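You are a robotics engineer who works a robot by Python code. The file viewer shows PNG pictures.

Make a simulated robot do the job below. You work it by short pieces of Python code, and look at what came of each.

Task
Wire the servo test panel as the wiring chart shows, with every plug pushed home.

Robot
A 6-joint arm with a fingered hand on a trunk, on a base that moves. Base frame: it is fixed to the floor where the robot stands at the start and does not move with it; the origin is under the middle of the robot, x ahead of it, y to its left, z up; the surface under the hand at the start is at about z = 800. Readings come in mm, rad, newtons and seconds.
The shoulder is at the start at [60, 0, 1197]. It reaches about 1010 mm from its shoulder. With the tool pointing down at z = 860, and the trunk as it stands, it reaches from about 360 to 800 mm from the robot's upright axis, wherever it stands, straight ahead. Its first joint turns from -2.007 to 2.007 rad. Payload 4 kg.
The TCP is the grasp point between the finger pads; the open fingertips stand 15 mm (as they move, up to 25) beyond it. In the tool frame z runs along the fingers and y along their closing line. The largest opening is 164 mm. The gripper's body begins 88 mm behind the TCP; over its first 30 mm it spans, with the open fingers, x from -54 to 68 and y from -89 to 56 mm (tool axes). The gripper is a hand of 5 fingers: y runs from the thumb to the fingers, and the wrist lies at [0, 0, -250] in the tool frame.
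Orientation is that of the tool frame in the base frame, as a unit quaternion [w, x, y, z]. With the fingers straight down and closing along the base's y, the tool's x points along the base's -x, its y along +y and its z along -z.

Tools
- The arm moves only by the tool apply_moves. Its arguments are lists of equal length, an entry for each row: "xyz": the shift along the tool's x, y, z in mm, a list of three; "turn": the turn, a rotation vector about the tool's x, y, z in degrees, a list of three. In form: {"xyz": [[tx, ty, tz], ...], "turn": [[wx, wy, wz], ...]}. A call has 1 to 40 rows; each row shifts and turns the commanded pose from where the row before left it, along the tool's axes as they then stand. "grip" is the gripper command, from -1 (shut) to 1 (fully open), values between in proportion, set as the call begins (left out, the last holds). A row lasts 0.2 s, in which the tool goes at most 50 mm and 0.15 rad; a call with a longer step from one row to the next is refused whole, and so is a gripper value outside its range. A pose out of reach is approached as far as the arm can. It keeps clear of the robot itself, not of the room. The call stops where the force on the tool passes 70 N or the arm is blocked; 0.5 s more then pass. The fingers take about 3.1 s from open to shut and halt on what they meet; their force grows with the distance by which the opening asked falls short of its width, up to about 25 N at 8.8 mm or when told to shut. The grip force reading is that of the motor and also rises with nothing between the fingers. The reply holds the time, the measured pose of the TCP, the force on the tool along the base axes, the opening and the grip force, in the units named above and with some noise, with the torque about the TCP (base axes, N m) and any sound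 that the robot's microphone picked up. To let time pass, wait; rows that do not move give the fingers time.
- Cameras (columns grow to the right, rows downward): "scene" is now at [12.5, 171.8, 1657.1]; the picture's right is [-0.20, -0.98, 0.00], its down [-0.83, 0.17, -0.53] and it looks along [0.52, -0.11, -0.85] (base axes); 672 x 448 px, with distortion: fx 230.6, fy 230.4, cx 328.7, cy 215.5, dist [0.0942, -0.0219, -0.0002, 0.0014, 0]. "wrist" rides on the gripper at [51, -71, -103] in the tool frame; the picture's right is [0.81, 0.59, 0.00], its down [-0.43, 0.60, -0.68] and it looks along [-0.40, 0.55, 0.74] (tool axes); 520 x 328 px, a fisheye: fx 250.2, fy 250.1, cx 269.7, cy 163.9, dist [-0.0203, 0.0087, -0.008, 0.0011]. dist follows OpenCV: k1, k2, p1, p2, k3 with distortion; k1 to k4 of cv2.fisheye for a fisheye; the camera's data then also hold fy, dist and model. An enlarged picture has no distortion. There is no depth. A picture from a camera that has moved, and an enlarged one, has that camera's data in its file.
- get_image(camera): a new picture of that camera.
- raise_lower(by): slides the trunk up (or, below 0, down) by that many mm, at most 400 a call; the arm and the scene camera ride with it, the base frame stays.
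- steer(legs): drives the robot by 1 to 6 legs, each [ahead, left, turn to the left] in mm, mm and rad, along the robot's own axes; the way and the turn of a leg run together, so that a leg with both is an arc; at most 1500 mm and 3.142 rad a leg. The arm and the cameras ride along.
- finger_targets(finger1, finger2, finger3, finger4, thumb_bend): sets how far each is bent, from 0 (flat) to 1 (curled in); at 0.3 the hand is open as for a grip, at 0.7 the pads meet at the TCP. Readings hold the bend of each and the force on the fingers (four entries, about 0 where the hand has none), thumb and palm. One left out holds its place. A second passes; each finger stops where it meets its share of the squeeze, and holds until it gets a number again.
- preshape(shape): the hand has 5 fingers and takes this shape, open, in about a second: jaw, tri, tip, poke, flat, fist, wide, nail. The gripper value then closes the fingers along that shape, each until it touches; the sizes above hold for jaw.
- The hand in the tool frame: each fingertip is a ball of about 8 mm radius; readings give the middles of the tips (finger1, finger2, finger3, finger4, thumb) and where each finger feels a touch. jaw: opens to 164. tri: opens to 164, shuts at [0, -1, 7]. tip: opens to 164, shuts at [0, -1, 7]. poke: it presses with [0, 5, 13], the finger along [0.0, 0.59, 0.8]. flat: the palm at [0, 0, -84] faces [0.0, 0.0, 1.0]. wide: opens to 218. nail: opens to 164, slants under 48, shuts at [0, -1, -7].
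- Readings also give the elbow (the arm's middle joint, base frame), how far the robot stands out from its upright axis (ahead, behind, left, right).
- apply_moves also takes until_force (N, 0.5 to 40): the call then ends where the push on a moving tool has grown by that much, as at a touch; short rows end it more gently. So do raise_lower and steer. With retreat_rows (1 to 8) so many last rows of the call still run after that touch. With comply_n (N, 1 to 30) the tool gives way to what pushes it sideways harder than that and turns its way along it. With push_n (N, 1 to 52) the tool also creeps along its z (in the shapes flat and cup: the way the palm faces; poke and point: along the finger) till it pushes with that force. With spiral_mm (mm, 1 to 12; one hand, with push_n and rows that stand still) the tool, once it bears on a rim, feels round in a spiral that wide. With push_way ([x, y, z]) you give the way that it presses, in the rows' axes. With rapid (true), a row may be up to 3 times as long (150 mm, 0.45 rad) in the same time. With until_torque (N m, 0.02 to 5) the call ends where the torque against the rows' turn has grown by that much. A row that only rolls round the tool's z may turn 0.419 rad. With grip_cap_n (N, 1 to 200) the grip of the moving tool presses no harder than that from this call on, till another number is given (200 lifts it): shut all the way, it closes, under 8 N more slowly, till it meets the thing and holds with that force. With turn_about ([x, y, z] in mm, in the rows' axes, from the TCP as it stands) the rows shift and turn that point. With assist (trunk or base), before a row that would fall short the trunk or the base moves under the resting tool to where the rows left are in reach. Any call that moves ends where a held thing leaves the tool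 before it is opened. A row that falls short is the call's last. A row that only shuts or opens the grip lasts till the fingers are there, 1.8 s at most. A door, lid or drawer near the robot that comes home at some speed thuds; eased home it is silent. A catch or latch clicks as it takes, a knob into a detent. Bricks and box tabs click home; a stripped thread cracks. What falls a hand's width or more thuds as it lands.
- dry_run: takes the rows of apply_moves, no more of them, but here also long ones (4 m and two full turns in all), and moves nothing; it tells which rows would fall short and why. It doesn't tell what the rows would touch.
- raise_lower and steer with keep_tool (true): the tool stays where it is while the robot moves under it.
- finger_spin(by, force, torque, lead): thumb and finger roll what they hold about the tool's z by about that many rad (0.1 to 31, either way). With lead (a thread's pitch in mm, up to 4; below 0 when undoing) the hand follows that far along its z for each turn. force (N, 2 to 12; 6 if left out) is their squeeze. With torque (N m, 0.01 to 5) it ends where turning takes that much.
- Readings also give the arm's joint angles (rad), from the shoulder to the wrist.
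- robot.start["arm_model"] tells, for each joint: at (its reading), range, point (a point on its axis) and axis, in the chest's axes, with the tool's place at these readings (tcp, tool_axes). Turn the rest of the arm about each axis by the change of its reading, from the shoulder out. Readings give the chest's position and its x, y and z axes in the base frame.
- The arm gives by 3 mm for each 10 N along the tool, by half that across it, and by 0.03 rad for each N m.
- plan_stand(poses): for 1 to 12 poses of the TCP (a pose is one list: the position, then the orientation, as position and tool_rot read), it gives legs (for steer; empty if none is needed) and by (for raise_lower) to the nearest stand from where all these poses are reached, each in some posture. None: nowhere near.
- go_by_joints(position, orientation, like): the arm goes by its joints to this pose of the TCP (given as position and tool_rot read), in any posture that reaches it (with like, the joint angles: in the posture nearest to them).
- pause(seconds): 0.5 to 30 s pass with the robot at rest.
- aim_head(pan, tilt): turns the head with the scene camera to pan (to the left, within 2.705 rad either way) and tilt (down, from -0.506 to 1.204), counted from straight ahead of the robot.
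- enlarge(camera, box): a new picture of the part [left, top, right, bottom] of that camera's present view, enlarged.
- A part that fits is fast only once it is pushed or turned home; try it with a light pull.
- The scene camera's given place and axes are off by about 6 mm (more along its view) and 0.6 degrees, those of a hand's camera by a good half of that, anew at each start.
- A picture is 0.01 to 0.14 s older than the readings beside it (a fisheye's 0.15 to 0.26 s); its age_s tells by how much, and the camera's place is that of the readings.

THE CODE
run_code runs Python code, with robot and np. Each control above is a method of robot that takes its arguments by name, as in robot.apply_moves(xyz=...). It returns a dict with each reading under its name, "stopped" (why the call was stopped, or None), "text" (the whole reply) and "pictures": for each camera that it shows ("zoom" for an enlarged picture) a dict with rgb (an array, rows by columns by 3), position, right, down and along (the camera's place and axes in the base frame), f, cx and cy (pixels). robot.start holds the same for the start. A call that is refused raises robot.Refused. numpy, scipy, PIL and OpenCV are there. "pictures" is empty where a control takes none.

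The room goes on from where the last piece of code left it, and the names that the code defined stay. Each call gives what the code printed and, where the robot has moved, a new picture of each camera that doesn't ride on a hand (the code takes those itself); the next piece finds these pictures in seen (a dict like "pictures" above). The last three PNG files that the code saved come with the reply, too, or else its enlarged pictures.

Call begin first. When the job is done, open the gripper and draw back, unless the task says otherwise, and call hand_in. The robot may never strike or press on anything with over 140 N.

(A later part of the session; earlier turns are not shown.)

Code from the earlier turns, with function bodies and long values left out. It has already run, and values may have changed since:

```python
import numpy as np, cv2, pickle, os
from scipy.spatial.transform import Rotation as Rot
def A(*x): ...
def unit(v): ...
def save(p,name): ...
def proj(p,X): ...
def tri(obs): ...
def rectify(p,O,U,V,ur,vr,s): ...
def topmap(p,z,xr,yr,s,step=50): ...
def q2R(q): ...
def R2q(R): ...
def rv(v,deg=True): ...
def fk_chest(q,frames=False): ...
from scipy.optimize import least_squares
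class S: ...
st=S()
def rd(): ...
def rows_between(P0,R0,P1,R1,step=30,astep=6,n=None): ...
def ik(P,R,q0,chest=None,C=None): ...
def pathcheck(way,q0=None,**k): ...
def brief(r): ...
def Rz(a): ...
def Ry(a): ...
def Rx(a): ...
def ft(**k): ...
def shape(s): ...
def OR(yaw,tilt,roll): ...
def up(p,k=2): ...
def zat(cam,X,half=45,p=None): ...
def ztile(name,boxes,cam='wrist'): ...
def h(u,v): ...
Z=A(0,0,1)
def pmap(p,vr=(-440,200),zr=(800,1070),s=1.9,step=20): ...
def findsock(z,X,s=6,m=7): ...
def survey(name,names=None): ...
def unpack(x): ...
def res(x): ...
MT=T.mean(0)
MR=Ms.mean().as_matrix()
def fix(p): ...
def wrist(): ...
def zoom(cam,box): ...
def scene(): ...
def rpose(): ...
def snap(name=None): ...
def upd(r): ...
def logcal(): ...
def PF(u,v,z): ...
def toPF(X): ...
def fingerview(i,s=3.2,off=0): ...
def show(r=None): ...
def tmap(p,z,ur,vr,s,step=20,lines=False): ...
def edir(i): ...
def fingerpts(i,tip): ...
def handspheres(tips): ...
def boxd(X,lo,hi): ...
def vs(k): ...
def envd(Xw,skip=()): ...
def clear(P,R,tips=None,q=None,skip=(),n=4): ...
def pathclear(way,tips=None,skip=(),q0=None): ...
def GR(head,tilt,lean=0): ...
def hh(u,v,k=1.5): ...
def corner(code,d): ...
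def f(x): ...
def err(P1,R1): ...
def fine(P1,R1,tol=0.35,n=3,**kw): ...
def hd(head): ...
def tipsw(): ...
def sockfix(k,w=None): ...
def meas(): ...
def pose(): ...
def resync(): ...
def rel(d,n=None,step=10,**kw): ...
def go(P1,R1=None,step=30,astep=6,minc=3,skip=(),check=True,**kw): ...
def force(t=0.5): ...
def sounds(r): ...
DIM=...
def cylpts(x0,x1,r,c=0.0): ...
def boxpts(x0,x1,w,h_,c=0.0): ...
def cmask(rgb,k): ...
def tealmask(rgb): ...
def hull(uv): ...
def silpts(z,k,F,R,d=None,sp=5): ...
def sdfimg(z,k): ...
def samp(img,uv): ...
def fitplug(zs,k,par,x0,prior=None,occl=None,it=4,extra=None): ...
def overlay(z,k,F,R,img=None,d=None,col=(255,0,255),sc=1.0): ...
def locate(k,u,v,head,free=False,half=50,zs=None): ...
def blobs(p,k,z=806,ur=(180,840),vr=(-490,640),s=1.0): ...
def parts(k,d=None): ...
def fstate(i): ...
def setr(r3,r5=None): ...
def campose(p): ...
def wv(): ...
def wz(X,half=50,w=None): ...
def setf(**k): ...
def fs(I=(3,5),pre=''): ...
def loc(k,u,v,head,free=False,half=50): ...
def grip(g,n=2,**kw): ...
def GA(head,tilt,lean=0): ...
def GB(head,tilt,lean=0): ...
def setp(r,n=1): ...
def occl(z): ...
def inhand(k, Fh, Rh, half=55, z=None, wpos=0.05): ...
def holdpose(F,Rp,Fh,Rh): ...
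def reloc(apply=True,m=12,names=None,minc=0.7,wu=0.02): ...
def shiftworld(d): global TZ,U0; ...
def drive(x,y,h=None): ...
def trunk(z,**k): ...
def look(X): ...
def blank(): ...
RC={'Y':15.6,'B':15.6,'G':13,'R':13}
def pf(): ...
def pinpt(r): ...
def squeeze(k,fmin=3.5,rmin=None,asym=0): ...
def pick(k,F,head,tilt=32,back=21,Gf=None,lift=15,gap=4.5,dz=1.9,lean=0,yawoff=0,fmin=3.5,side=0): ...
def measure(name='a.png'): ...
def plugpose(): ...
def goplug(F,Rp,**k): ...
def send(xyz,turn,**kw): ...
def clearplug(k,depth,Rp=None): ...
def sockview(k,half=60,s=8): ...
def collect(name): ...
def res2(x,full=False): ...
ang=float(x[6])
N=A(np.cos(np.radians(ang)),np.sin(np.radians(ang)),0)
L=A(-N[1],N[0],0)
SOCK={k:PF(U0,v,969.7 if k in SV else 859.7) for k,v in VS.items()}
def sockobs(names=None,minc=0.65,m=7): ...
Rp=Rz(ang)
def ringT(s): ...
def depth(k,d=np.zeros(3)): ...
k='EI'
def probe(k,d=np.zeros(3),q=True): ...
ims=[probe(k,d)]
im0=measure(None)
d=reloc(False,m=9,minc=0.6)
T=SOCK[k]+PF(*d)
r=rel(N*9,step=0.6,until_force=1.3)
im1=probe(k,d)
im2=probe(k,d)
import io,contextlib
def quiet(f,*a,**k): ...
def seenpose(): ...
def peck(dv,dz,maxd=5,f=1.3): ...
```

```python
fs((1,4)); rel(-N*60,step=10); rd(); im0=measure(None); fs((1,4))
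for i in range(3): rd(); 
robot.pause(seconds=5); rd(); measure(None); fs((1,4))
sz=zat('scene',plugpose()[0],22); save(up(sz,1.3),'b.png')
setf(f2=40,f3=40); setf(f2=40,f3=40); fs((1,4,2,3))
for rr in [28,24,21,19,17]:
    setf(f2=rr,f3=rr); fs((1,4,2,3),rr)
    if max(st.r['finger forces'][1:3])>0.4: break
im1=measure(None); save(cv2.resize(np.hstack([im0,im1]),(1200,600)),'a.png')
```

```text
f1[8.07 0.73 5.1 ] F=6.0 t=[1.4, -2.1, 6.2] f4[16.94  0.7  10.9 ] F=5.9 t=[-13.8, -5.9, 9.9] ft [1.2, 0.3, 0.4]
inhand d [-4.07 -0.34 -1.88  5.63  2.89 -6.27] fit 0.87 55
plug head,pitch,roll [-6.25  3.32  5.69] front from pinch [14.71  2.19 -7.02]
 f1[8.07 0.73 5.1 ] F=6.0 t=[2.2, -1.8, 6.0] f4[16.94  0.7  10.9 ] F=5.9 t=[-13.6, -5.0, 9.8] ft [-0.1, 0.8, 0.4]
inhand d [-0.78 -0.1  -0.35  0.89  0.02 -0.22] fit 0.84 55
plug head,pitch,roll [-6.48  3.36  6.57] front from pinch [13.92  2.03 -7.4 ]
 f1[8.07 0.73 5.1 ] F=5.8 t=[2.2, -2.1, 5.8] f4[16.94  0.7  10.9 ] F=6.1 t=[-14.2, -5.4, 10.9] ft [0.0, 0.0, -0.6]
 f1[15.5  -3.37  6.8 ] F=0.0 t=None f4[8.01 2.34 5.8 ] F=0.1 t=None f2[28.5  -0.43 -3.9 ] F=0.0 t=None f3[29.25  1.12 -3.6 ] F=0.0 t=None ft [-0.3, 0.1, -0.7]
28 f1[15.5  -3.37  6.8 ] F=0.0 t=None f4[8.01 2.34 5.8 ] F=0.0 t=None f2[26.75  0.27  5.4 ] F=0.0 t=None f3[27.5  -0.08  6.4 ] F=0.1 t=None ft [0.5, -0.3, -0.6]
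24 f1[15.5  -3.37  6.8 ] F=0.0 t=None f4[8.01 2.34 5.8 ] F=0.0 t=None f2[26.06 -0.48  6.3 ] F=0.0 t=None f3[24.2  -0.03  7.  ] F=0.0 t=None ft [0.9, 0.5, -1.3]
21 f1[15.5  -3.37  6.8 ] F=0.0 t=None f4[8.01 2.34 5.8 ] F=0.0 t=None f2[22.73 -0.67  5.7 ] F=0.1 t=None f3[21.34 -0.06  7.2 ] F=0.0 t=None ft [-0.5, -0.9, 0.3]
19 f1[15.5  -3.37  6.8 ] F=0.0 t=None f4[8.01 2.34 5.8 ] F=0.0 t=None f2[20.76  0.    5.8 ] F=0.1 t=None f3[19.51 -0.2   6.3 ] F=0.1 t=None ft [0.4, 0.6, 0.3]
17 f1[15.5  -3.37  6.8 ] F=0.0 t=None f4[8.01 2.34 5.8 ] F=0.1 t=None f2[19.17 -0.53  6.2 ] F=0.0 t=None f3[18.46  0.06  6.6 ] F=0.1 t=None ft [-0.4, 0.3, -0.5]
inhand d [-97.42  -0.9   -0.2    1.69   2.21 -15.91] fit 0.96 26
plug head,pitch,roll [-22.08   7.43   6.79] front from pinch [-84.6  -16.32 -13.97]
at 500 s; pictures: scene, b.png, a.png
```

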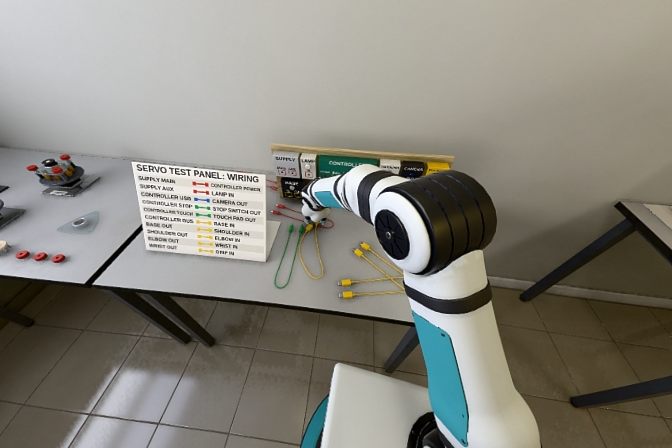

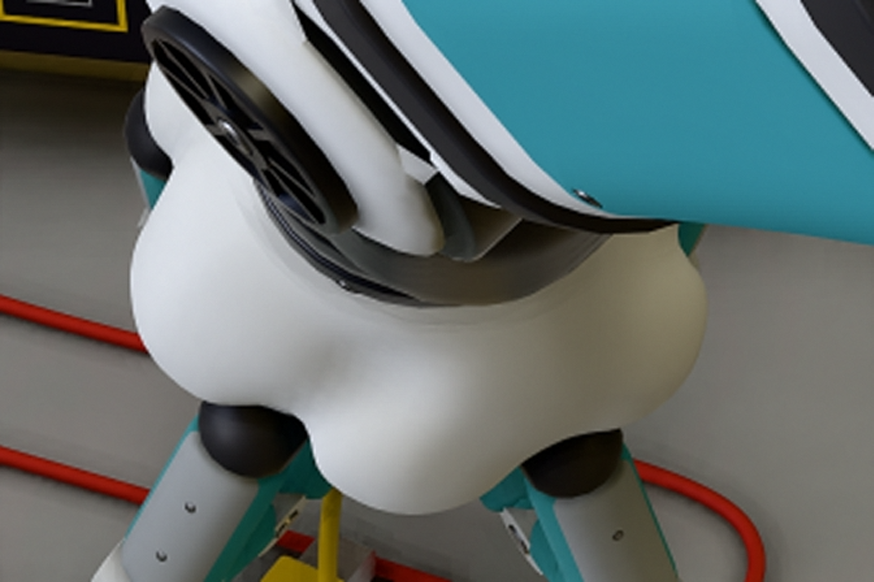

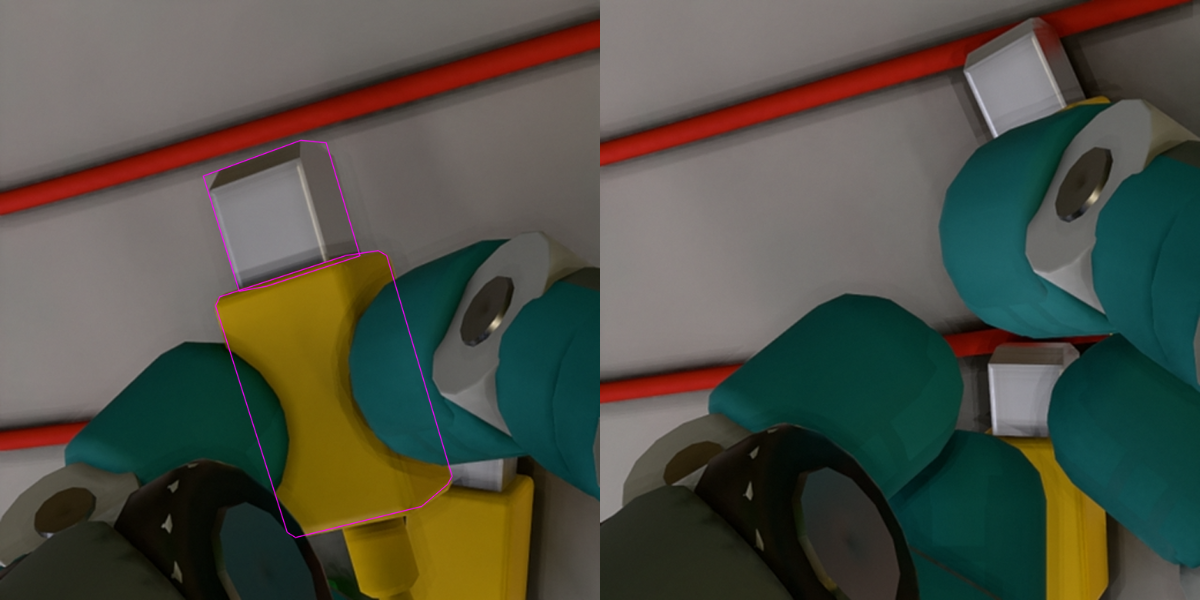

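```python
lib16=r'''
def hand14(r=22):
    shape('poke'); rd(); setf(f1=45,f4=45); setf(f1=45,f4=45); ft(thumb_bend=1.0); ft(thumb_bend=1.0); setp(30); setp(r); show()
def truepic(z,d): 
    z['position']=z['position']-PF(*d); return z
'''
open('lib16.py','w').write(lib16); exec(lib16)
rel(-N*40+Z*40,step=15); hand14(30)
w=wv(); print(blobs(w,'Y',ur=(400,620),vr=(-150,120))); save(np.hstack([up(w,1.5)[:480],tmap(w,806,(420,620),(-100,100),2.4)]),'a.png')
```

```text
bend [0.59, 0.75, 0.76, 0.59, 1.0] tips [[29.0, -8.7, 7.6], [16.6, 21.5, -31.3], [-16.8, 22.1, -31.7], [-28.5, -8.9, 7.6], [0.2, 28.0, -39.7]] ff [0.0, 0.0, 0.0, 0.1, 0.0, 0.0] w 51.6 None
[(525.3, -3.7, -176.7, 576), (509.5, 18.2, -24.2, 667)]
at 509 s; pictures: scene, a.png
```

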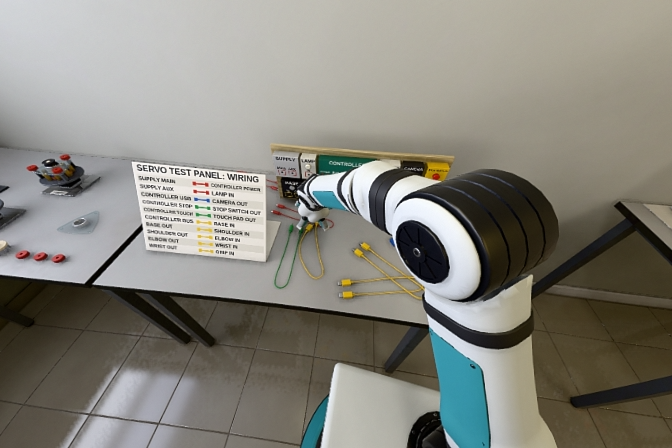

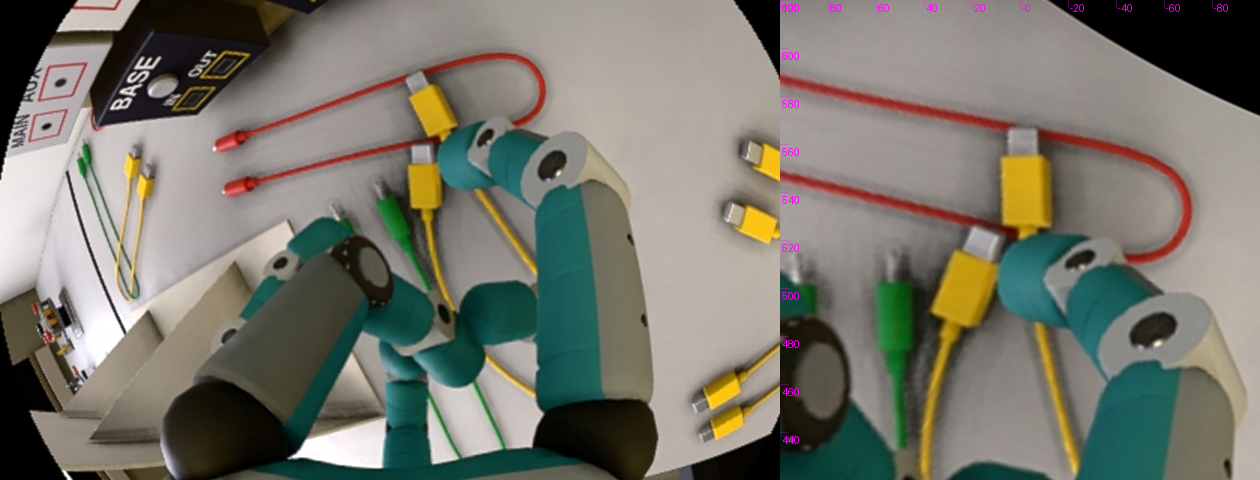

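```python
MV=[]
for P,R in [(PF(500,-30,875),GA(-25,32)),(PF(470,-40,865),GA(-70,25)),(PF(450,20,880),GA(-100,20)),(PF(520,40,880),GA(-30,30))]:
    try: go(P,R,minc=8)
    except Exception as e: print(e); continue
    rd(); d=reloc(False,m=9,minc=0.6)
    if d is None: continue
    w=wv(); zz={n:truepic(wz(X,42,w),d) for n,X in [('y1',PF(545,-1,806)),('y2',PF(500,22,806)),('g',PF(492,55,806)),('r',PF(568,170,806))]}
    MV.append(zz); print(toPF(zz['y1']['position']))
save(np.vstack([np.hstack([cv2.resize(m[n]['rgb'],(300,300)) for m in MV]) for n in ['y1','y2','g','r']]),'a.png')
```

```text
reloc [ 0.29 -0.04 -0.43] rms 0.04 [('BI', 0.89), ('BO', 0.89), ('EI', 0.89), ('EO', 0.89)]
[484.74 -79.82 999.41]
reloc [ 0.25 -0.28 -0.55] rms 0.17 [('EI', 0.87), ('EO', 0.89), ('SI', 0.88), ('SO', 0.86)]
[429.16 -79.01 987.86]
path bad {'q': array([-0.77,  0.91,  0.  ,  1.  , -0.23,  1.5 , -0.68]), 'margin': -0.09, 'err': 0.0, 'dq': 0.07, 'clear': (7.4, 'chart', 'wrist')}
reloc [0.39 0.76 0.11] rms 0.04 [('BI', 0.89), ('BO', 0.89), ('EI', 0.89)]
[ 504.82  -11.19 1003.72]
at 515 s; pictures: scene, a.png
```

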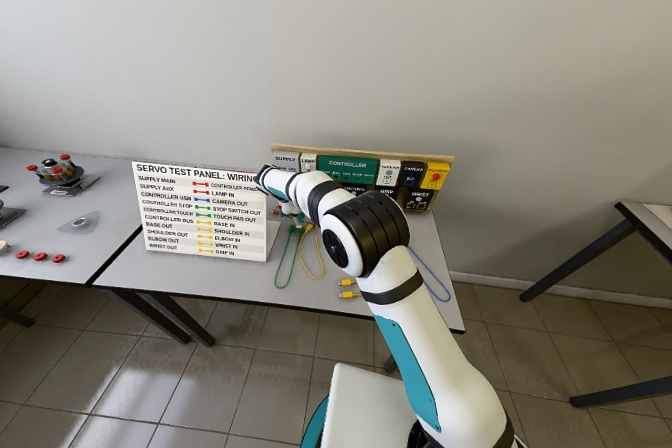

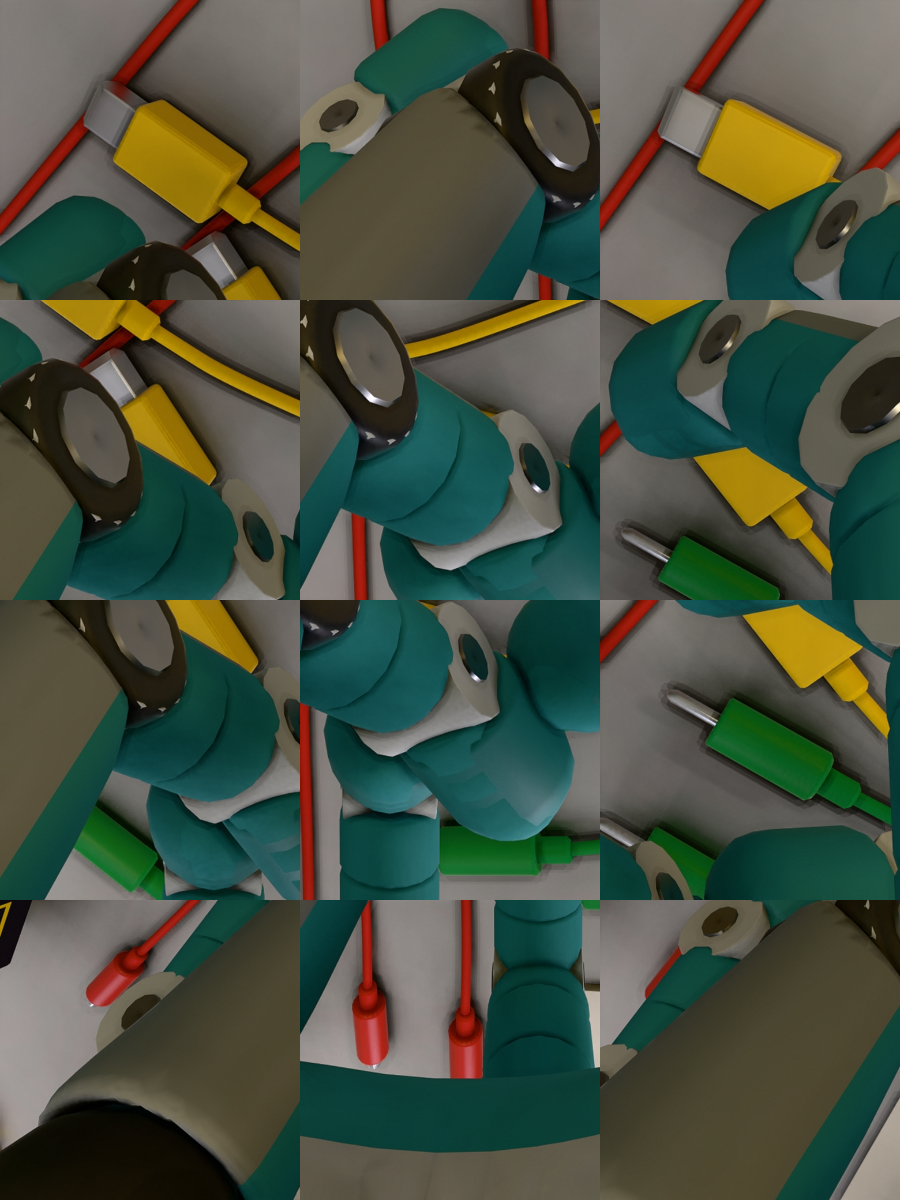

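```python
lib17=r'''
def visible(X,P,R,tips=None,marg=3):
    C,rad,nm=handspheres(tips if tips is not None else st.r['fingertips']); I=[i for i,n in enumerate(nm) if n not in('cam','neck','wrist')]
    x=R.T@(A(X)-P); d=unit(x-MT); c=C[I]-MT; t=np.clip(c@d,0,np.linalg.norm(x-MT))
    g=(np.linalg.norm(c-t[:,None]*d,axis=1)-rad[I]).min()
    p=dict(position=P+R@MT,right=R@MR[:,0],down=R@MR[:,1],along=R@MR[:,2],f=250.2,cx=269.7,cy=163.9,model='fisheye',dist=[-0.0203,0.0087,-0.008,0.0011])
    u,v=proj(p,X)
    return round(float(g),1),(int(u),int(v))
'''
open('lib17.py','w').write(lib17); exec(lib17)
Xy=PF(541,-1,806)
for P,R in [(PF(520,70,865),GA(-60,25)),(PF(480,-20,850),GA(-10,32)),(PF(560,40,900),GA(-50,25)),(PF(500,40,860),GA(-40,30))]:
    c=pathclear([pose(),(P,R)]); print(visible(Xy,P,R),c['margin'],c['clear'])
    if c['margin']<0.02 or c['clear'][0]<8 or visible(Xy,P,R)[0]<8: continue
    go(P,R); rd(); d=reloc(False,m=9,minc=0.6)
    if d is None: continue
    MV.append({'y1':truepic(wz(Xy,42),d)}); print(toPF(MV[-1]['y1']['position']))
zs=[MV[0]['y1']]+[m['y1'] for m in MV[2:]]
par=lambda x:(PF(*x[:3]),Rz(ang+x[3])@Ry(x[4])@Rx(x[5]),dict(DIM['Y'],L=x[6],W=x[7],H=x[8],c=x[9]))
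o=fitplug(zs,'Y',par,[555,-1,806.5,2,0,0,28,17,13,0.8],occl=occl,it=6); print(o)
F_,R_,d_=par(o[0]); save(np.hstack([cv2.resize(overlay(z,'Y',F_,R_,d=d_),(420,420)) for z in zs[:3]]),'a.png')
```

```text
(33.1, (256, 37)) -0.03 (-34.1, 'chart', 'neck')
(15.2, (219, 94)) 0.52 (36.5, 'table', 'f2l1')
reloc [-0.02  0.59  1.05] rms 0.02 [('BI', 0.89), ('BO', 0.88), ('EI', 0.88)]
[478.3  -73.24 972.77]
(3.0, (324, 77)) 0.04 (7.3, 'chart', 'wrist')
(24.1, (257, 66)) 0.33 (7.1, 'chart', 'neck')
(array([552.41,  -3.58, 806.78,   1.48,   0.12,  -3.16,  27.95,  16.81,  12.87,   0.8 ]), 0.9740634005763689, 347)
at 517 s; pictures: scene, a.png
```

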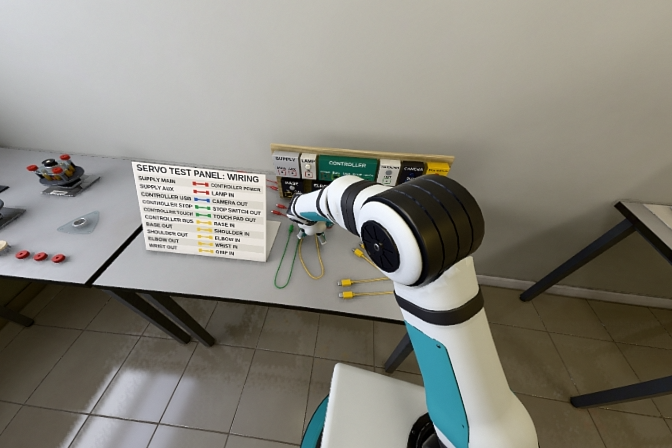

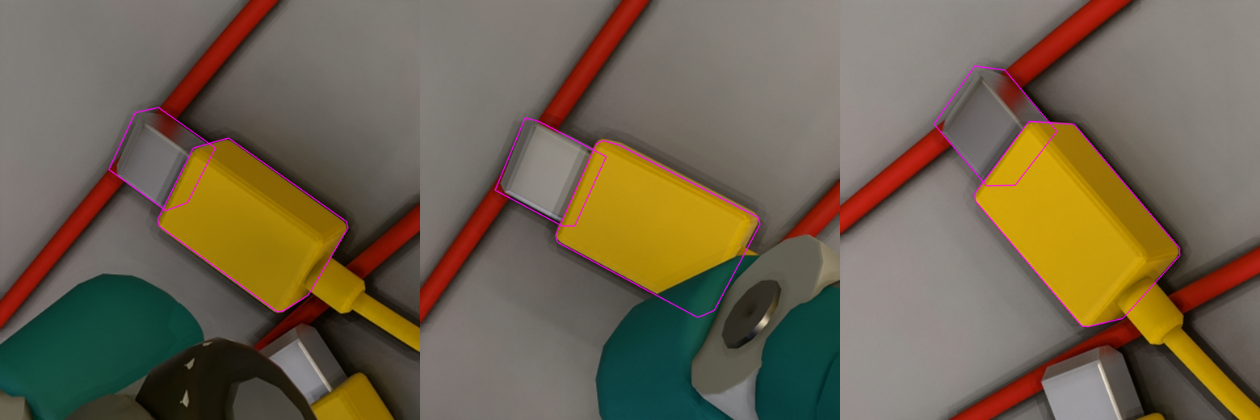

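```python
DIM['Y'].update(L=27.95,W=16.85,H=12.9,Lm=12.3); TZ=799.8
lib18=r'''
def place(u,v,head,opn=6,up_=45):
    k=st.k; Rp_=Rz(ang+head); F=PF(u,v,TZ+DIM[k]['H']/2)
    P1,R1=holdpose(F,Rp_,st.Fh,st.Rh)
    go(P1+Z*12,R1); go(P1+Z*0.3,R1,check=False,step=3,until_force=1.5)
    setp(RC[k]+opn); rel(Z*up_,step=15)
'''
open('lib18.py','w').write(lib18); exec(lib18)
F=PF(552.4,-3.6,806.5)
ok=pick('Y',F,1.5,tilt=25,back=12,dz=1.2,gap=3.5,fmin=2.5,lift=20)
if ok:
    place(470,-95,-15,up_=30)
    setp(9)
    R=GA(-20,28); go(PF(490,-45,840)-R@pinpt(9),R); rd(); save(up(wv(),1.5),'w.png')
```

```text
stop: stopped in row 8: the force on the tool chang
touch tips z [810.  809.7] (0.1, 0.0)
squeeze r=13.5  f1[13.44  0.37  7.1 ] F=5.0 t=[9.6, -4.3, 6.9] f4[14.42 -0.59  7.3 ] F=4.9 t=[-8.4, -4.1, 6.6] ft [0.8, 0.0, 0.6]
 f1[13.44  0.37  7.1 ] F=5.0 t=[8.2, -3.6, 6.6] f4[14.42 -0.59  7.3 ] F=4.8 t=[-7.6, -3.6, 6.6] ft [0.0, 0.6, 0.1]
at 536 s; pictures: scene, w.png
```

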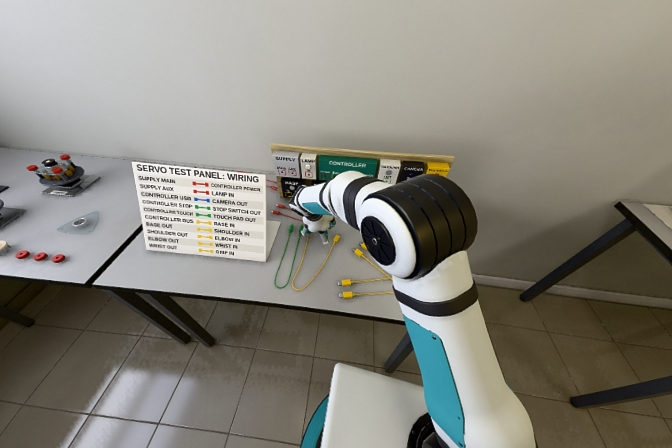

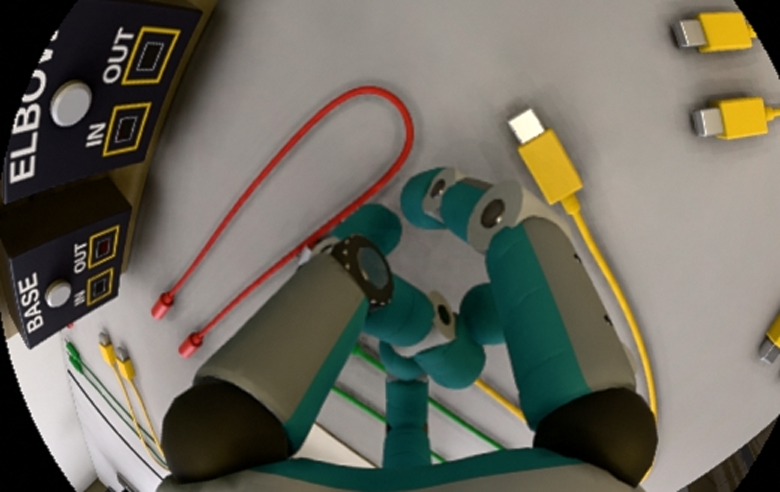

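```python
R=GA(-5,30); go(PF(496,-40,825)-R@pinpt(9),R); 
r=rel(-Z*20,step=1,until_force=1.5); rel(Z*0.9)
print(clear(PF(585,-40,811)-R@pinpt(9),R))
r=rel(N*85,step=4,until_force=4); rel(-N*8+Z*3,step=4); rel(Z*40-N*30,step=15)
setp(22); R=GA(-15,32); go(PF(440,-80,860)-R@pinpt(15),R); rd(); save(up(wv(),1.5),'w.png')
F,head,im=loc('Y',470,-95,-15); save(im,'a.png')
```

```text
stop: stopped in row 17: the force on the tool chan
[(2.9, 'table', 'f1l2'), (23.9, 'upper', 'cam'), (26.4, 'lower', 'cam'), (26.8, 'knob', 'f5l0')]
locate Y [471.89 -96.31 -17.81] fit 0.73 110
at 551 s; pictures: scene, w.png, a.png
```

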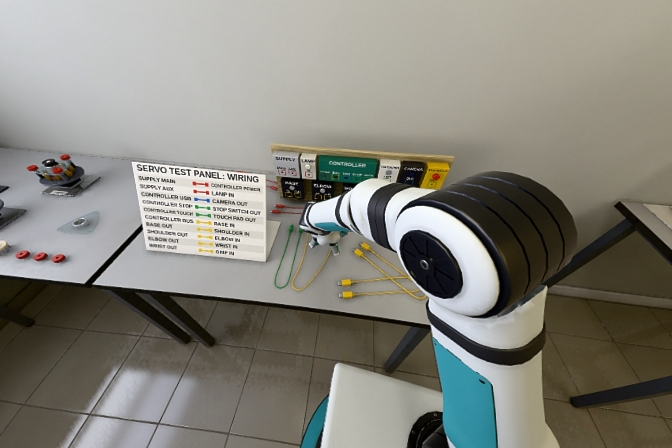

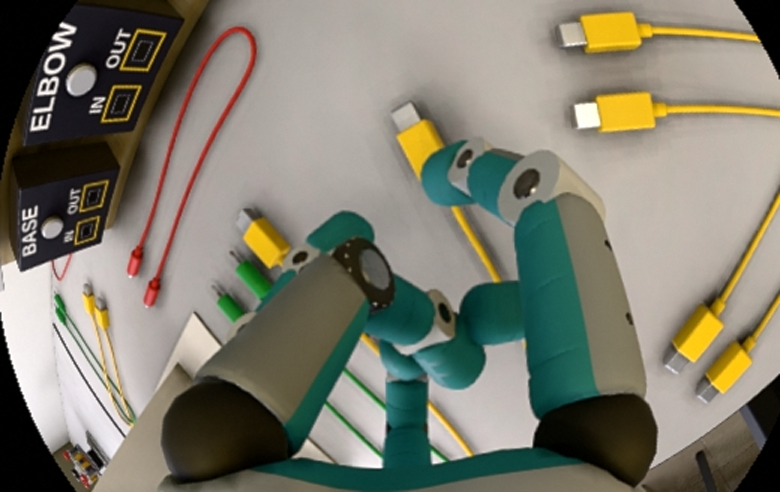

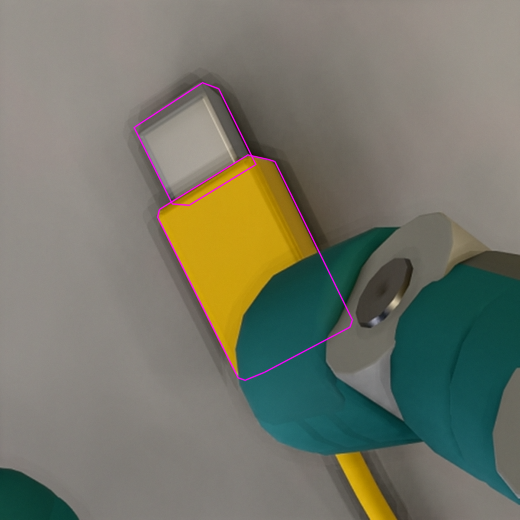

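```python
lib19=r'''
def pick(k,F,head,tilt=32,back=21,Gf=None,lift=15,gap=3.5,dz=1.2,lean=0,yawoff=0,fmin=2.5,side=0):
    Gf=Gf or GA; a=hd(head); Rg=Gf(head+yawoff,tilt,lean); G=A(F)-a*back+np.cross(Z,a)*side; G[2]=TZ+10.5
    setp(RC[k]+gap); Pg=G-Rg@pinpt(RC[k])
    go(Pg+Z*22,Rg); go(Pg+Z*4.5,Rg,check=False,step=5,until_force=4)
    r=quiet(rel,-Z*10,step=0.8,until_force=1.5); zs=[toPF(t)[2] for t in tipsw()][0::3]; print('touch tips z',np.round(zs,1),pf())
    if min(zs)>TZ+12.5: print('stands on something'); return False
    rel(Z*dz); rd(); st.z0=wz(A(F)-a*8,55); st.p0=pose()
    if not squeeze(k,fmin): return False
    rd(); st.z1=wz(A(F)-a*8,55)
    P,R=pose(); st.k=k; st.Rh=R.T@Rz(ang+head); st.Fh=pinpt(RC[k])+st.Rh@A(back,0,0)+R.T@Z*(TZ+DIM[k]['H']/2-(P+R@pinpt(RC[k]))[2])
    rel(Z*lift,step=4); rd(); fs((1,4))
    return min(pf())>1.5
'''
open('lib19.py','w').write(lib19); exec(lib19)
ok=pick('Y',F,head)
z2=wz(plugpose()[0]-hd(head)*8,55)
save(np.hstack([up(st.z0,1.2),up(st.z1,1.2)]),'a.png'); save(up(z2,2),'b.png')
```

```text
touch tips z [810.4 809.5] (0.0, 1.0)
squeeze r=13.5  f1[20.8 -0.6  9. ] F=4.0 t=[15.4, -6.0, 10.1] f4[10.59  4.13  5.8 ] F=3.3 t=[-3.4, -7.2, 7.0] ft [0.5, 0.6, 0.4]
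 f1[22.55 -0.14  8.8 ] F=2.9 t=[15.2, -7.4, 7.2] f4[10.59  4.13  5.8 ] F=3.0 t=[-2.4, -6.5, 7.5] ft [0.1, 0.1, -0.1]
at 564 s; pictures: scene, a.png, b.png
```

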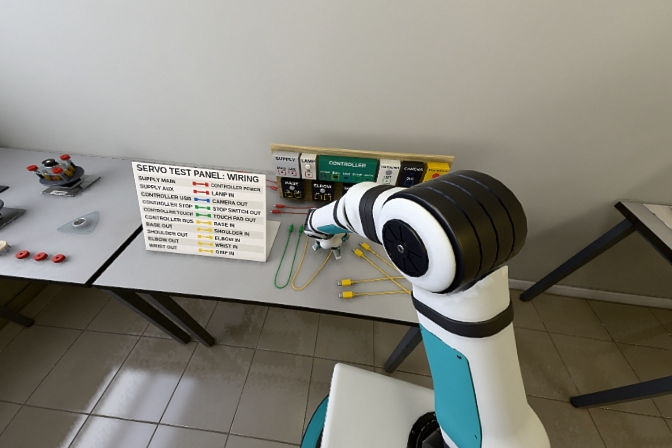

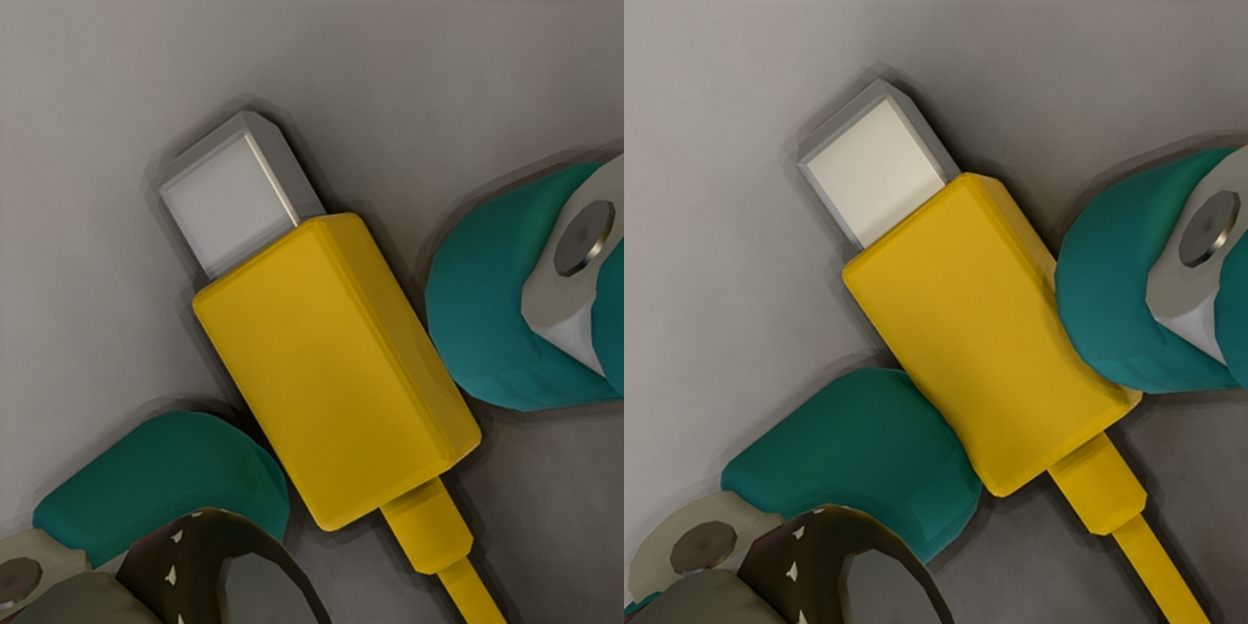

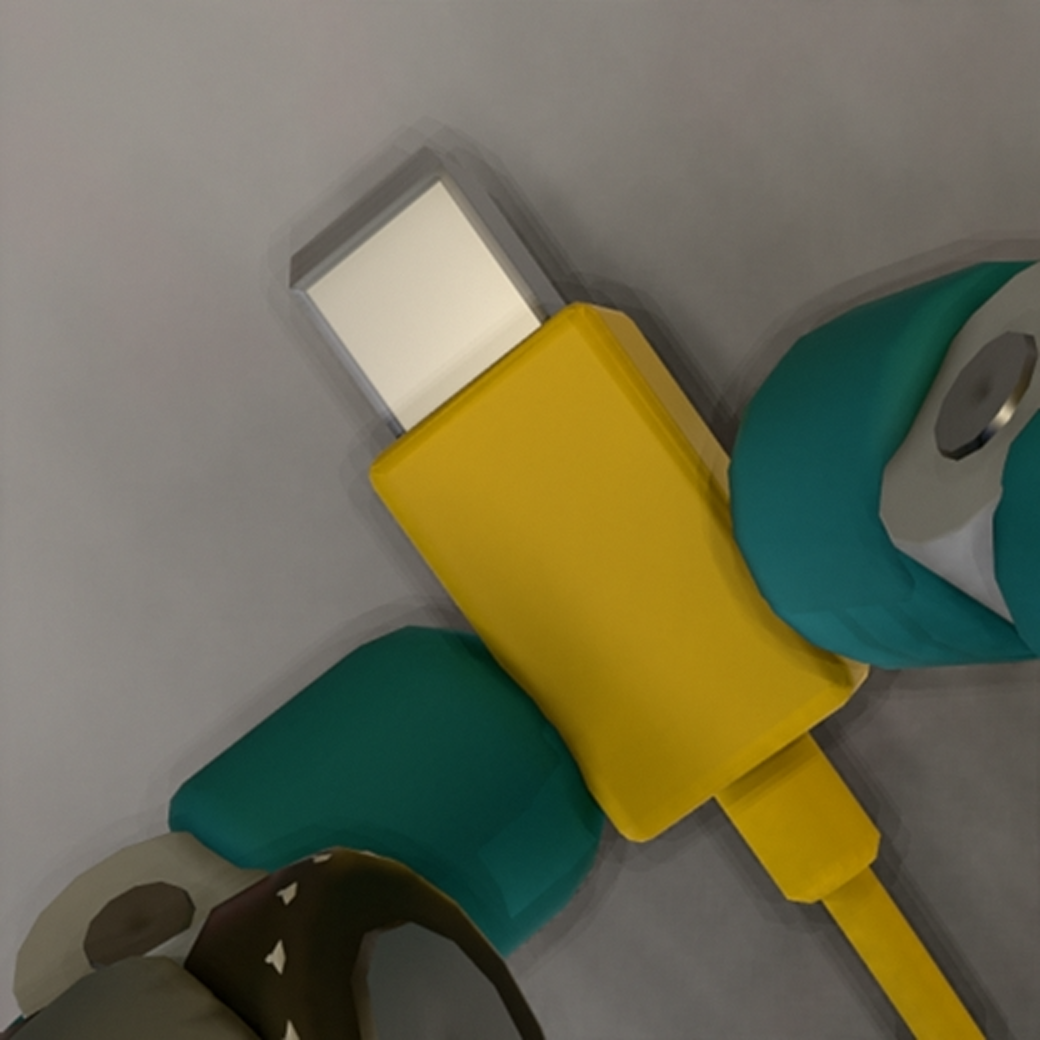

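```python
lib20=r'''
def score(z,k):
    key='sc'+k
    if key not in z:
        I=z['rgb'].astype(np.float32); R_,G_,B_=I[...,0],I[...,1],I[...,2]
        c={'Y':(R_+G_)/2-B_,'B':B_-(R_+G_)/2,'G':G_-np.maximum(R_,B_),'R':R_-np.maximum(G_,B_)}[k]
        z[key]=cv2.GaussianBlur(c,(0,0),0.8)
    return z[key]
def edgefit(z,k,F,R,xp=None,dent=12.5,prior=(2,2,2,8,8,8),it=(14,7,4,3),d=None):
    d=d or DIM[k]; b=parts(k,d)[0]; sc=score(z,k); mm=np.linalg.norm(F-z['position'])/z['f']; x=np.zeros(6); H_,W_=sc.shape
    if 'teal' not in z: z['teal']=cv2.dilate(tealmask(z['rgb']).astype(np.uint8),np.ones((7,7),np.uint8)).astype(np.float32)
    if 'cm'+k not in z: z['cm'+k]=cmask(z['rgb'],k).astype(np.float32)
    par=lambda x:(F+R@x[:3],R@rv(x[3:]))
    for rng in it:
        F1,R1=par(x); sp=silpts(z,k,F1,R1,d,sp=2); I=sp[:,0].astype(int); J=sp[:,1].astype(int); t=sp[:,2:3]
        p=b[I]*(1-t)+b[J]*t; uv=proj(z,F1+p@R1.T); e=proj(z,F1+b[J]@R1.T)-proj(z,F1+b[I]@R1.T); n=np.stack([e[:,1],-e[:,0]],1); n/=np.linalg.norm(n,axis=1)[:,None]+1e-9
        n*=np.sign(np.sum(n*(uv-uv.mean(0)),1))[:,None]
        ok=(uv[:,0]>rng+3)&(uv[:,0]<W_-rng-4)&(uv[:,1]>rng+3)&(uv[:,1]<H_-rng-4)
        if xp is not None:
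            e3=b[J]-b[I]; longi=abs(e3[:,0])>0.5*np.linalg.norm(e3,axis=1)
            ok&=~((abs(p[:,0]-xp)<dent)&(longi|(abs(p[:,1])>d['W']/2-2.5)))
        ts=np.arange(-rng,rng+.01,0.5); pr=samp(sc,(uv[:,None]+ts[None,:,None]*n[:,None]).reshape(-1,2)).reshape(len(uv),-1)
        g=pr[:,:-2]-pr[:,2:]; j=np.clip(g.argmax(1),1,g.shape[1]-2); ii=np.arange(len(uv))
        den=g[ii,j-1]-2*g[ii,j]+g[ii,j+1]; off=ts[1:-1][j]+0.5*np.clip(0.5*(g[ii,j-1]-g[ii,j+1])/np.where(abs(den)>1e-6,den,-1e-6),-1,1)
        tg=uv+off[:,None]*n
        ok&=(g[ii,j]>4)&(samp(z['teal'],tg+4*n)<0.5)&(samp(z['cm'+k],tg-4*n)>0.5)&(samp(z['cm'+k],tg+5*n)<0.5)
        p,n,tg=p[ok],n[ok],tg[ok]
        def f(x):
            F1,R1=par(x); return np.r_[np.sum((proj(z,F1+p@R1.T)-tg)*n,1)*mm/0.15,x/A(prior)]
        s=least_squares(f,x,loss='cauchy',f_scale=max(1,rng/3)); x=s.x
    r=f(x)[:-6]*0.15; J_=s.jac; sd=np.sqrt(np.diag(np.linalg.inv(J_.T@J_)))
    F1,R1=par(x); z['pts']=tg
    return F1,R1,dict(n=len(r),rms=round(float(np.sqrt(np.median(r**2))*1.48),3) if len(r) else 9,sd=sd,x=x)
def hpr(R): return Rot.from_matrix(Rz(-ang)@R).as_euler('ZYX',degrees=True)
def ovl(z,k,F,R,sc=1.5):
    im=overlay(z,k,F,R,sc=sc)
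    for u,v in z.get('pts',[]): im[int((v+.5)*sc),int((u+.5)*sc)]=(0,255,255)
    return im
'''
open('lib20.py','w').write(lib20); exec(lib20)
F0=F.copy(); R0=Rz(ang+head); ims=[]
for nm,z,xp,dz in [('open all',st.z0,None,0),('open',st.z0,-21,0),('closed',st.z1,-21,0),('lifted',z2,-21,15)]:
    par=lambda x:(F0+Z*dz+R0@x[:3],R0@rv(x[3:6]),None)
    o=fitplug([z],'Y',par,np.zeros(6),lambda x:np.r_[x[:3]*0.05,x[3:]*0.01],occl,it=5); Fa,Ra,_=par(o[0])
    F1,R1,inf=edgefit(z,'Y',Fa,Ra,xp,prior=(5,5,5,20,20,20)); print(nm,'old',toPF(Fa),hpr(Ra),'new',toPF(F1),hpr(R1),inf['n'],inf['rms'],inf['sd']); ims.append(ovl(z,'Y',F1,R1,1.2))
save(np.hstack([ims[1],ims[3]]),'a.png')
```

```text
open all old [472.45 -96.25 806.84] [-18.09  -0.48  -0.25] new [472.61 -96.01 806.17] [-18.06  -0.36   0.56] 278 0.021 [0.02 0.06 0.14 0.39 0.29 0.13]
open old [472.45 -96.25 806.84] [-18.09  -0.48  -0.25] new [472.6  -96.01 806.19] [-17.86  -0.31   0.74] 158 0.014 [0.04 0.09 0.19 0.53 0.4  0.22]
closed old [ 472.37 -100.57  807.7 ] [-12.51   0.27   7.26] new [ 472.62 -100.33  807.06] [-12.56  -0.54   7.22] 161 0.025 [0.08 0.05 0.17 0.3  0.81 0.2 ]
lifted old [472.52 -99.93 821.8 ] [-12.3   -2.39  10.18] new [ 472.36 -100.12  821.99] [-12.29  -1.75   8.33] 159 0.026 [0.07 0.04 0.19 0.29 0.85 0.21]
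at 564 s; pictures: a.png
```

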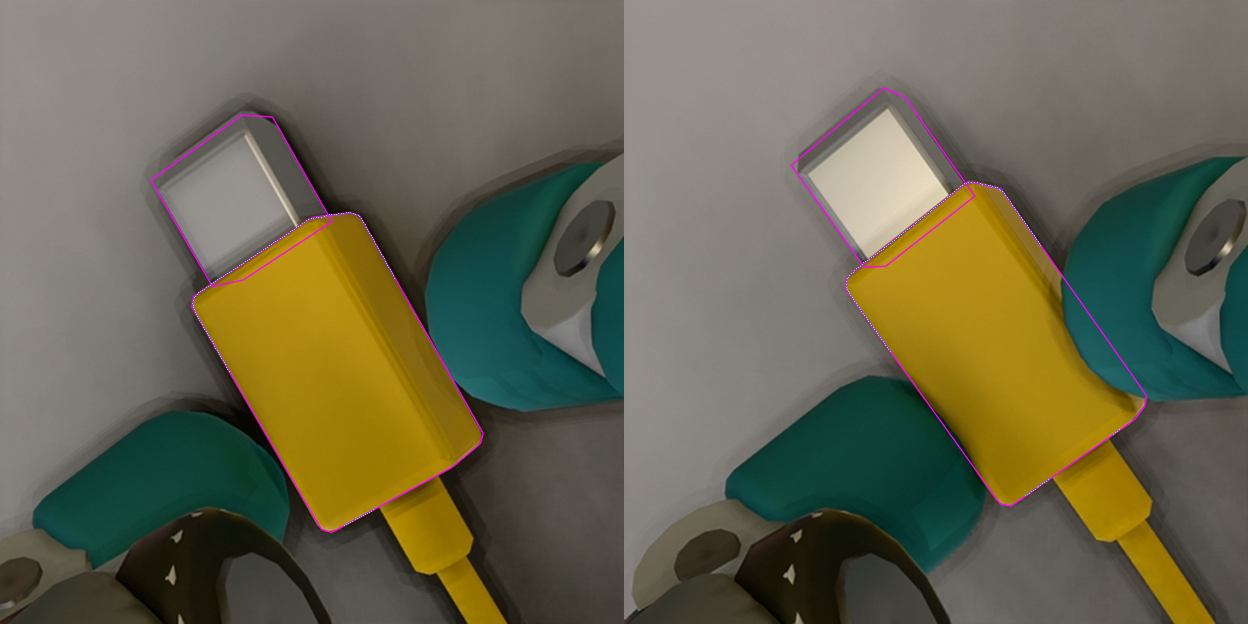

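```python
lib21=r'''
def hand_fit(z=None,coarse=True,half=55):
    P,R=pose(); F=P+R@st.Fh; Rp_=R@st.Rh; k=st.k
    if z is None: z=wz(F-Rp_[:,0]*8,half)
    if coarse:
        par=lambda x:(F+Rp_@x[:3],Rp_@rv(x[3:6]),None)
        o=fitplug([z],k,par,np.zeros(6),lambda x:np.r_[x[:3]*0.1,x[3:]*0.02],occl,it=3); F,Rp_,_=par(o[0])
    tips=st.r['fingertips']; pin=P+R@((A(tips[0])+A(tips[3]))/2)
    F,Rp_,inf=edgefit(z,k,F,Rp_,(pin-F)@Rp_[:,0],prior=(4,4,4,12,12,12)); st.z=z; st.inf=inf
    if inf['n']>=50 and inf['rms']<0.12: st.Fh=R.T@(F-P); st.Rh=R.T@Rp_
    else: print('BAD FIT',inf)
    st.rel=Rp_.T@(F-pin)
    return F,Rp_
def measure(name='a.png',**k):
    F,Rp_=hand_fit(**k); print('plug',toPF(F),'hpr',hpr(Rp_),'from pinch',st.rel,'n',st.inf['n'],st.inf['rms'],'F',pf())
    im=ovl(st.z,st.k,F,Rp_)
    if name: save(im,name)
    return im
def squeeze(k,fmin=3.5,r0=None,asym=0):
    rr=r0 or RC[k]-2.4
    for i in range(4):
        setf(f1=rr-asym,f4=rr+asym)
        if min(pf())>fmin: break
        rr-=1.0
    print('squeeze r=%.1f'%rr,end=' '); fs((1,4)); return min(pf())>1.5
def loc(k,u,v,head,free=False,half=50):
    z=wz(PF(u,v,TZ+DIM[k]['H']/2)-hd(head)*12,half); F,hd_,im=quiet(locate,k,u,v,head,False,zs=[z])
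    F,Rp_,inf=edgefit(z,k,F,Rz(ang+hd_),prior=(5,5,5,10,10,10) if free else (5,5,0.3,0.5,0.5,10)); e=hpr(Rp_)
    print('loc',toPF(F),e,inf['n'],inf['rms']); return F,float(e[0]),ovl(z,k,F,Rp_,1.0)
def hover(u,v,head,tilt=32,Gf=None,h_=45,**k):
    R=(Gf or GA)(head,tilt); return go(PF(u,v,TZ+10+h_)-hd(head)*55-R@pinpt(15),R,**k)
'''
open('lib21.py','w').write(lib21); exec(lib21)
measure(None)
for trial,dz in enumerate([1.7,1.3]):
    place(472,-96,-15,up_=30); hover(472,-96,-15); rd()
    F,head,im=loc('Y',472,-96,-15)
    ok=pick('Y',F,head,dz=dz); measure()
```

```text
plug [ 472.36 -100.12  822.  ] hpr [-12.3   -1.81   8.34] from pinch [19.85  0.5  -4.66] n 151 0.027 F (2.9, 3.0)
loc [472.44 -96.95 806.08] [-19.55   0.02   0.11] 288 0.019
touch tips z [809.9 810. ] (1.2, 0.3)
STOPPED: stopped in row 1: the held thing left the tool; the commanded pose is now the measured one
squeeze r=13.2  f1[14.67  0.14  7.7 ] F=5.2 t=[8.9, -4.0, 7.2] f4[14.3  -0.65  7.3 ] F=5.6 t=[-7.7, -3.7, 8.5] ft [-0.2, 0.9, 1.5]
 f1[14.67  0.14  7.7 ] F=5.0 t=[7.5, -2.7, 6.5] f4[15.32 -2.03  6.7 ] F=4.9 t=[-9.2, -2.5, 6.6] ft [-0.1, 0.4, 0.3]
plug [470.41 -95.61 819.26] hpr [-19.02   0.37   0.1 ] from pinch [19.75  0.19 -4.89] n 147 0.015 F (5.0, 4.9)
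loc [472.68 -96.02 805.94] [-18.6   -0.05   0.21] 287 0.019
touch tips z [807.9 810.2] (1.1, 0.4)
STOPPED: stopped in row 1: the held thing left the tool; the commanded pose is now the measured one
squeeze r=13.2  f1[14.62  0.65  7.  ] F=5.6 t=[9.5, -2.3, 9.5] f4[15.69 -1.21  7.3 ] F=6.3 t=[-10.5, -3.2, 10.6] ft [-0.2, -0.9, 2.9]
 f1[16.22 -0.09  6.8 ] F=3.8 t=[9.1, -5.0, 7.7] f4[14.75 -1.22  6.3 ] F=4.0 t=[-8.2, -4.2, 6.4] ft [-0.5, -1.6, 0.0]
plug [471.35 -95.55 819.63] hpr [-16.99   0.18   2.21] from pinch [20.47 -0.16 -4.21] n 153 0.015 F (3.8, 4.0)
at 595 s; pictures: scene, a.png
```

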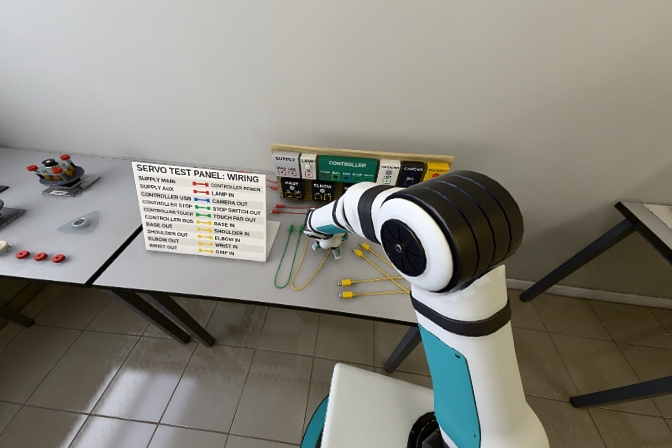

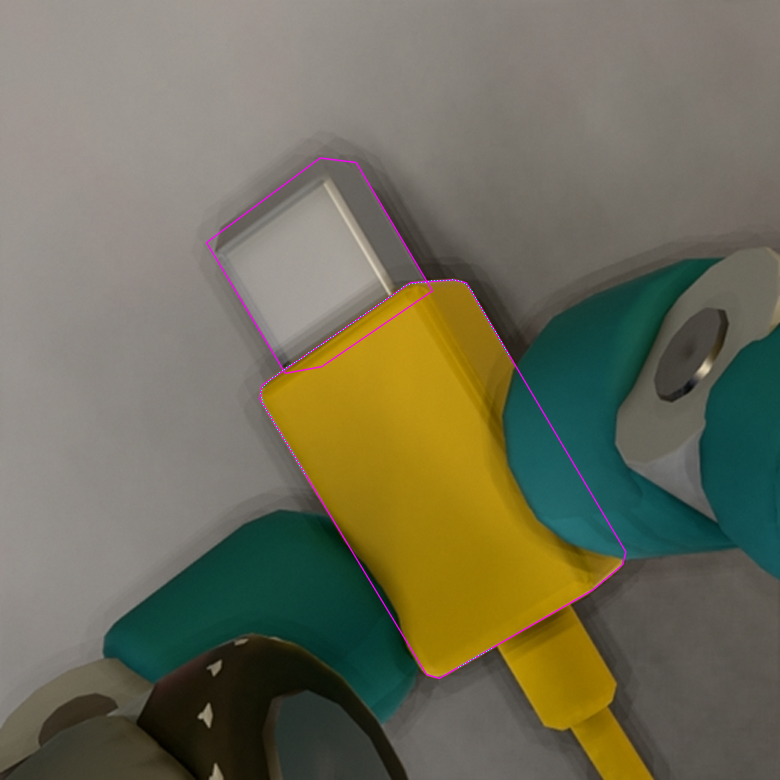

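```python
lib22=r'''
def tipstate(lbl='',fit=True,show_=True):
    F,Rp_=hand_fit() if fit else plugpose(); t=toPF(F+Rp_[:,0]*DIM[st.k]['Lm']-st.T); e=hpr(Rp_); f=toPF(st.r.get('mean force') or st.r['ft_force'])
    if show_: print(lbl,'tip',t,'hpr',e,'pinch',st.rel,'F',f,pf(),'t',st.r['time'])
    return t,e
def aimat(dep,dv=0,dz=0,**k):
    Rp_=Rz(ang)
    if DIM[st.k]['round']:
        P,R=pose(); Rc=R@st.Rh; ax=np.cross(Rc[:,0],N); Rp_=rv(ax/(np.linalg.norm(ax)+1e-12)*np.arcsin(np.linalg.norm(ax)),False)@Rc
    return goplug(st.T+N*(dep-DIM[st.k]['Lm'])+L*dv+Z*dz,Rp_,**k)
def sight(k,**kw):
    d=quiet(reloc,False,m=9,minc=0.6,**kw)
    if d is None: print('no sight'); return None
    st.T=SOCK[k]+PF(*d); st.d=d; return d
'''
open('lib22.py','w').write(lib22); exec(lib22)
k='EO'; st.T=SOCK[k].copy()
goplug(plugpose()[0]+Z*40,plugpose()[1]); aimat(-25); rd()
print(sight(k)); tipstate()
aimat(-10,step=8); rd(); print(reloc(False,m=9,minc=0.6)); tipstate()
aimat(-3,step=4,minc=0); rd(); tipstate(); a0=wz(st.T-N*8,45)['rgb']
r=rel(N*9,step=0.7,until_force=2); rd(); tipstate(); a1=wz(st.T-N*8,45)['rgb']
save(np.hstack([a0,a1]),'a.png')
```

```text
[ 0.78 -0.02 -0.94]
 tip [-25.76   0.41   1.32] hpr [ 0.38 -0.59 -0.19] pinch [20.47 -0.   -4.4 ] F [ 0.31 -0.1  -0.13] (3.8, 3.7) t 597.9
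reloc [ 0.34  0.23 -0.35] rms 0.00 [('EI', 0.82), ('EO', 0.78)]
[ 0.34  0.23 -0.35]
 tip [-9.74  0.13  0.36] hpr [-0.02 -0.26 -0.14] pinch [20.46 -0.01 -4.43] F [ 0.12 -0.19  0.07] (3.8, 3.7) t 599.3
 tip [-3.09 -0.03  0.03] hpr [-0.   -0.08  0.  ] pinch [20.46  0.01 -4.42] F [-0.03 -0.12 -0.3 ] (3.8, 3.8) t 600.5
stop: stopped in row 11: the force on the tool chan
 tip [1.91 0.61 0.3 ] hpr [ 1.5  -1.08 -0.02] pinch [19.96  0.17 -4.4 ] F [-1.18  0.13 -0.38] (4.0, 4.4) t 603.6
at 604 s; pictures: scene, a.png
```

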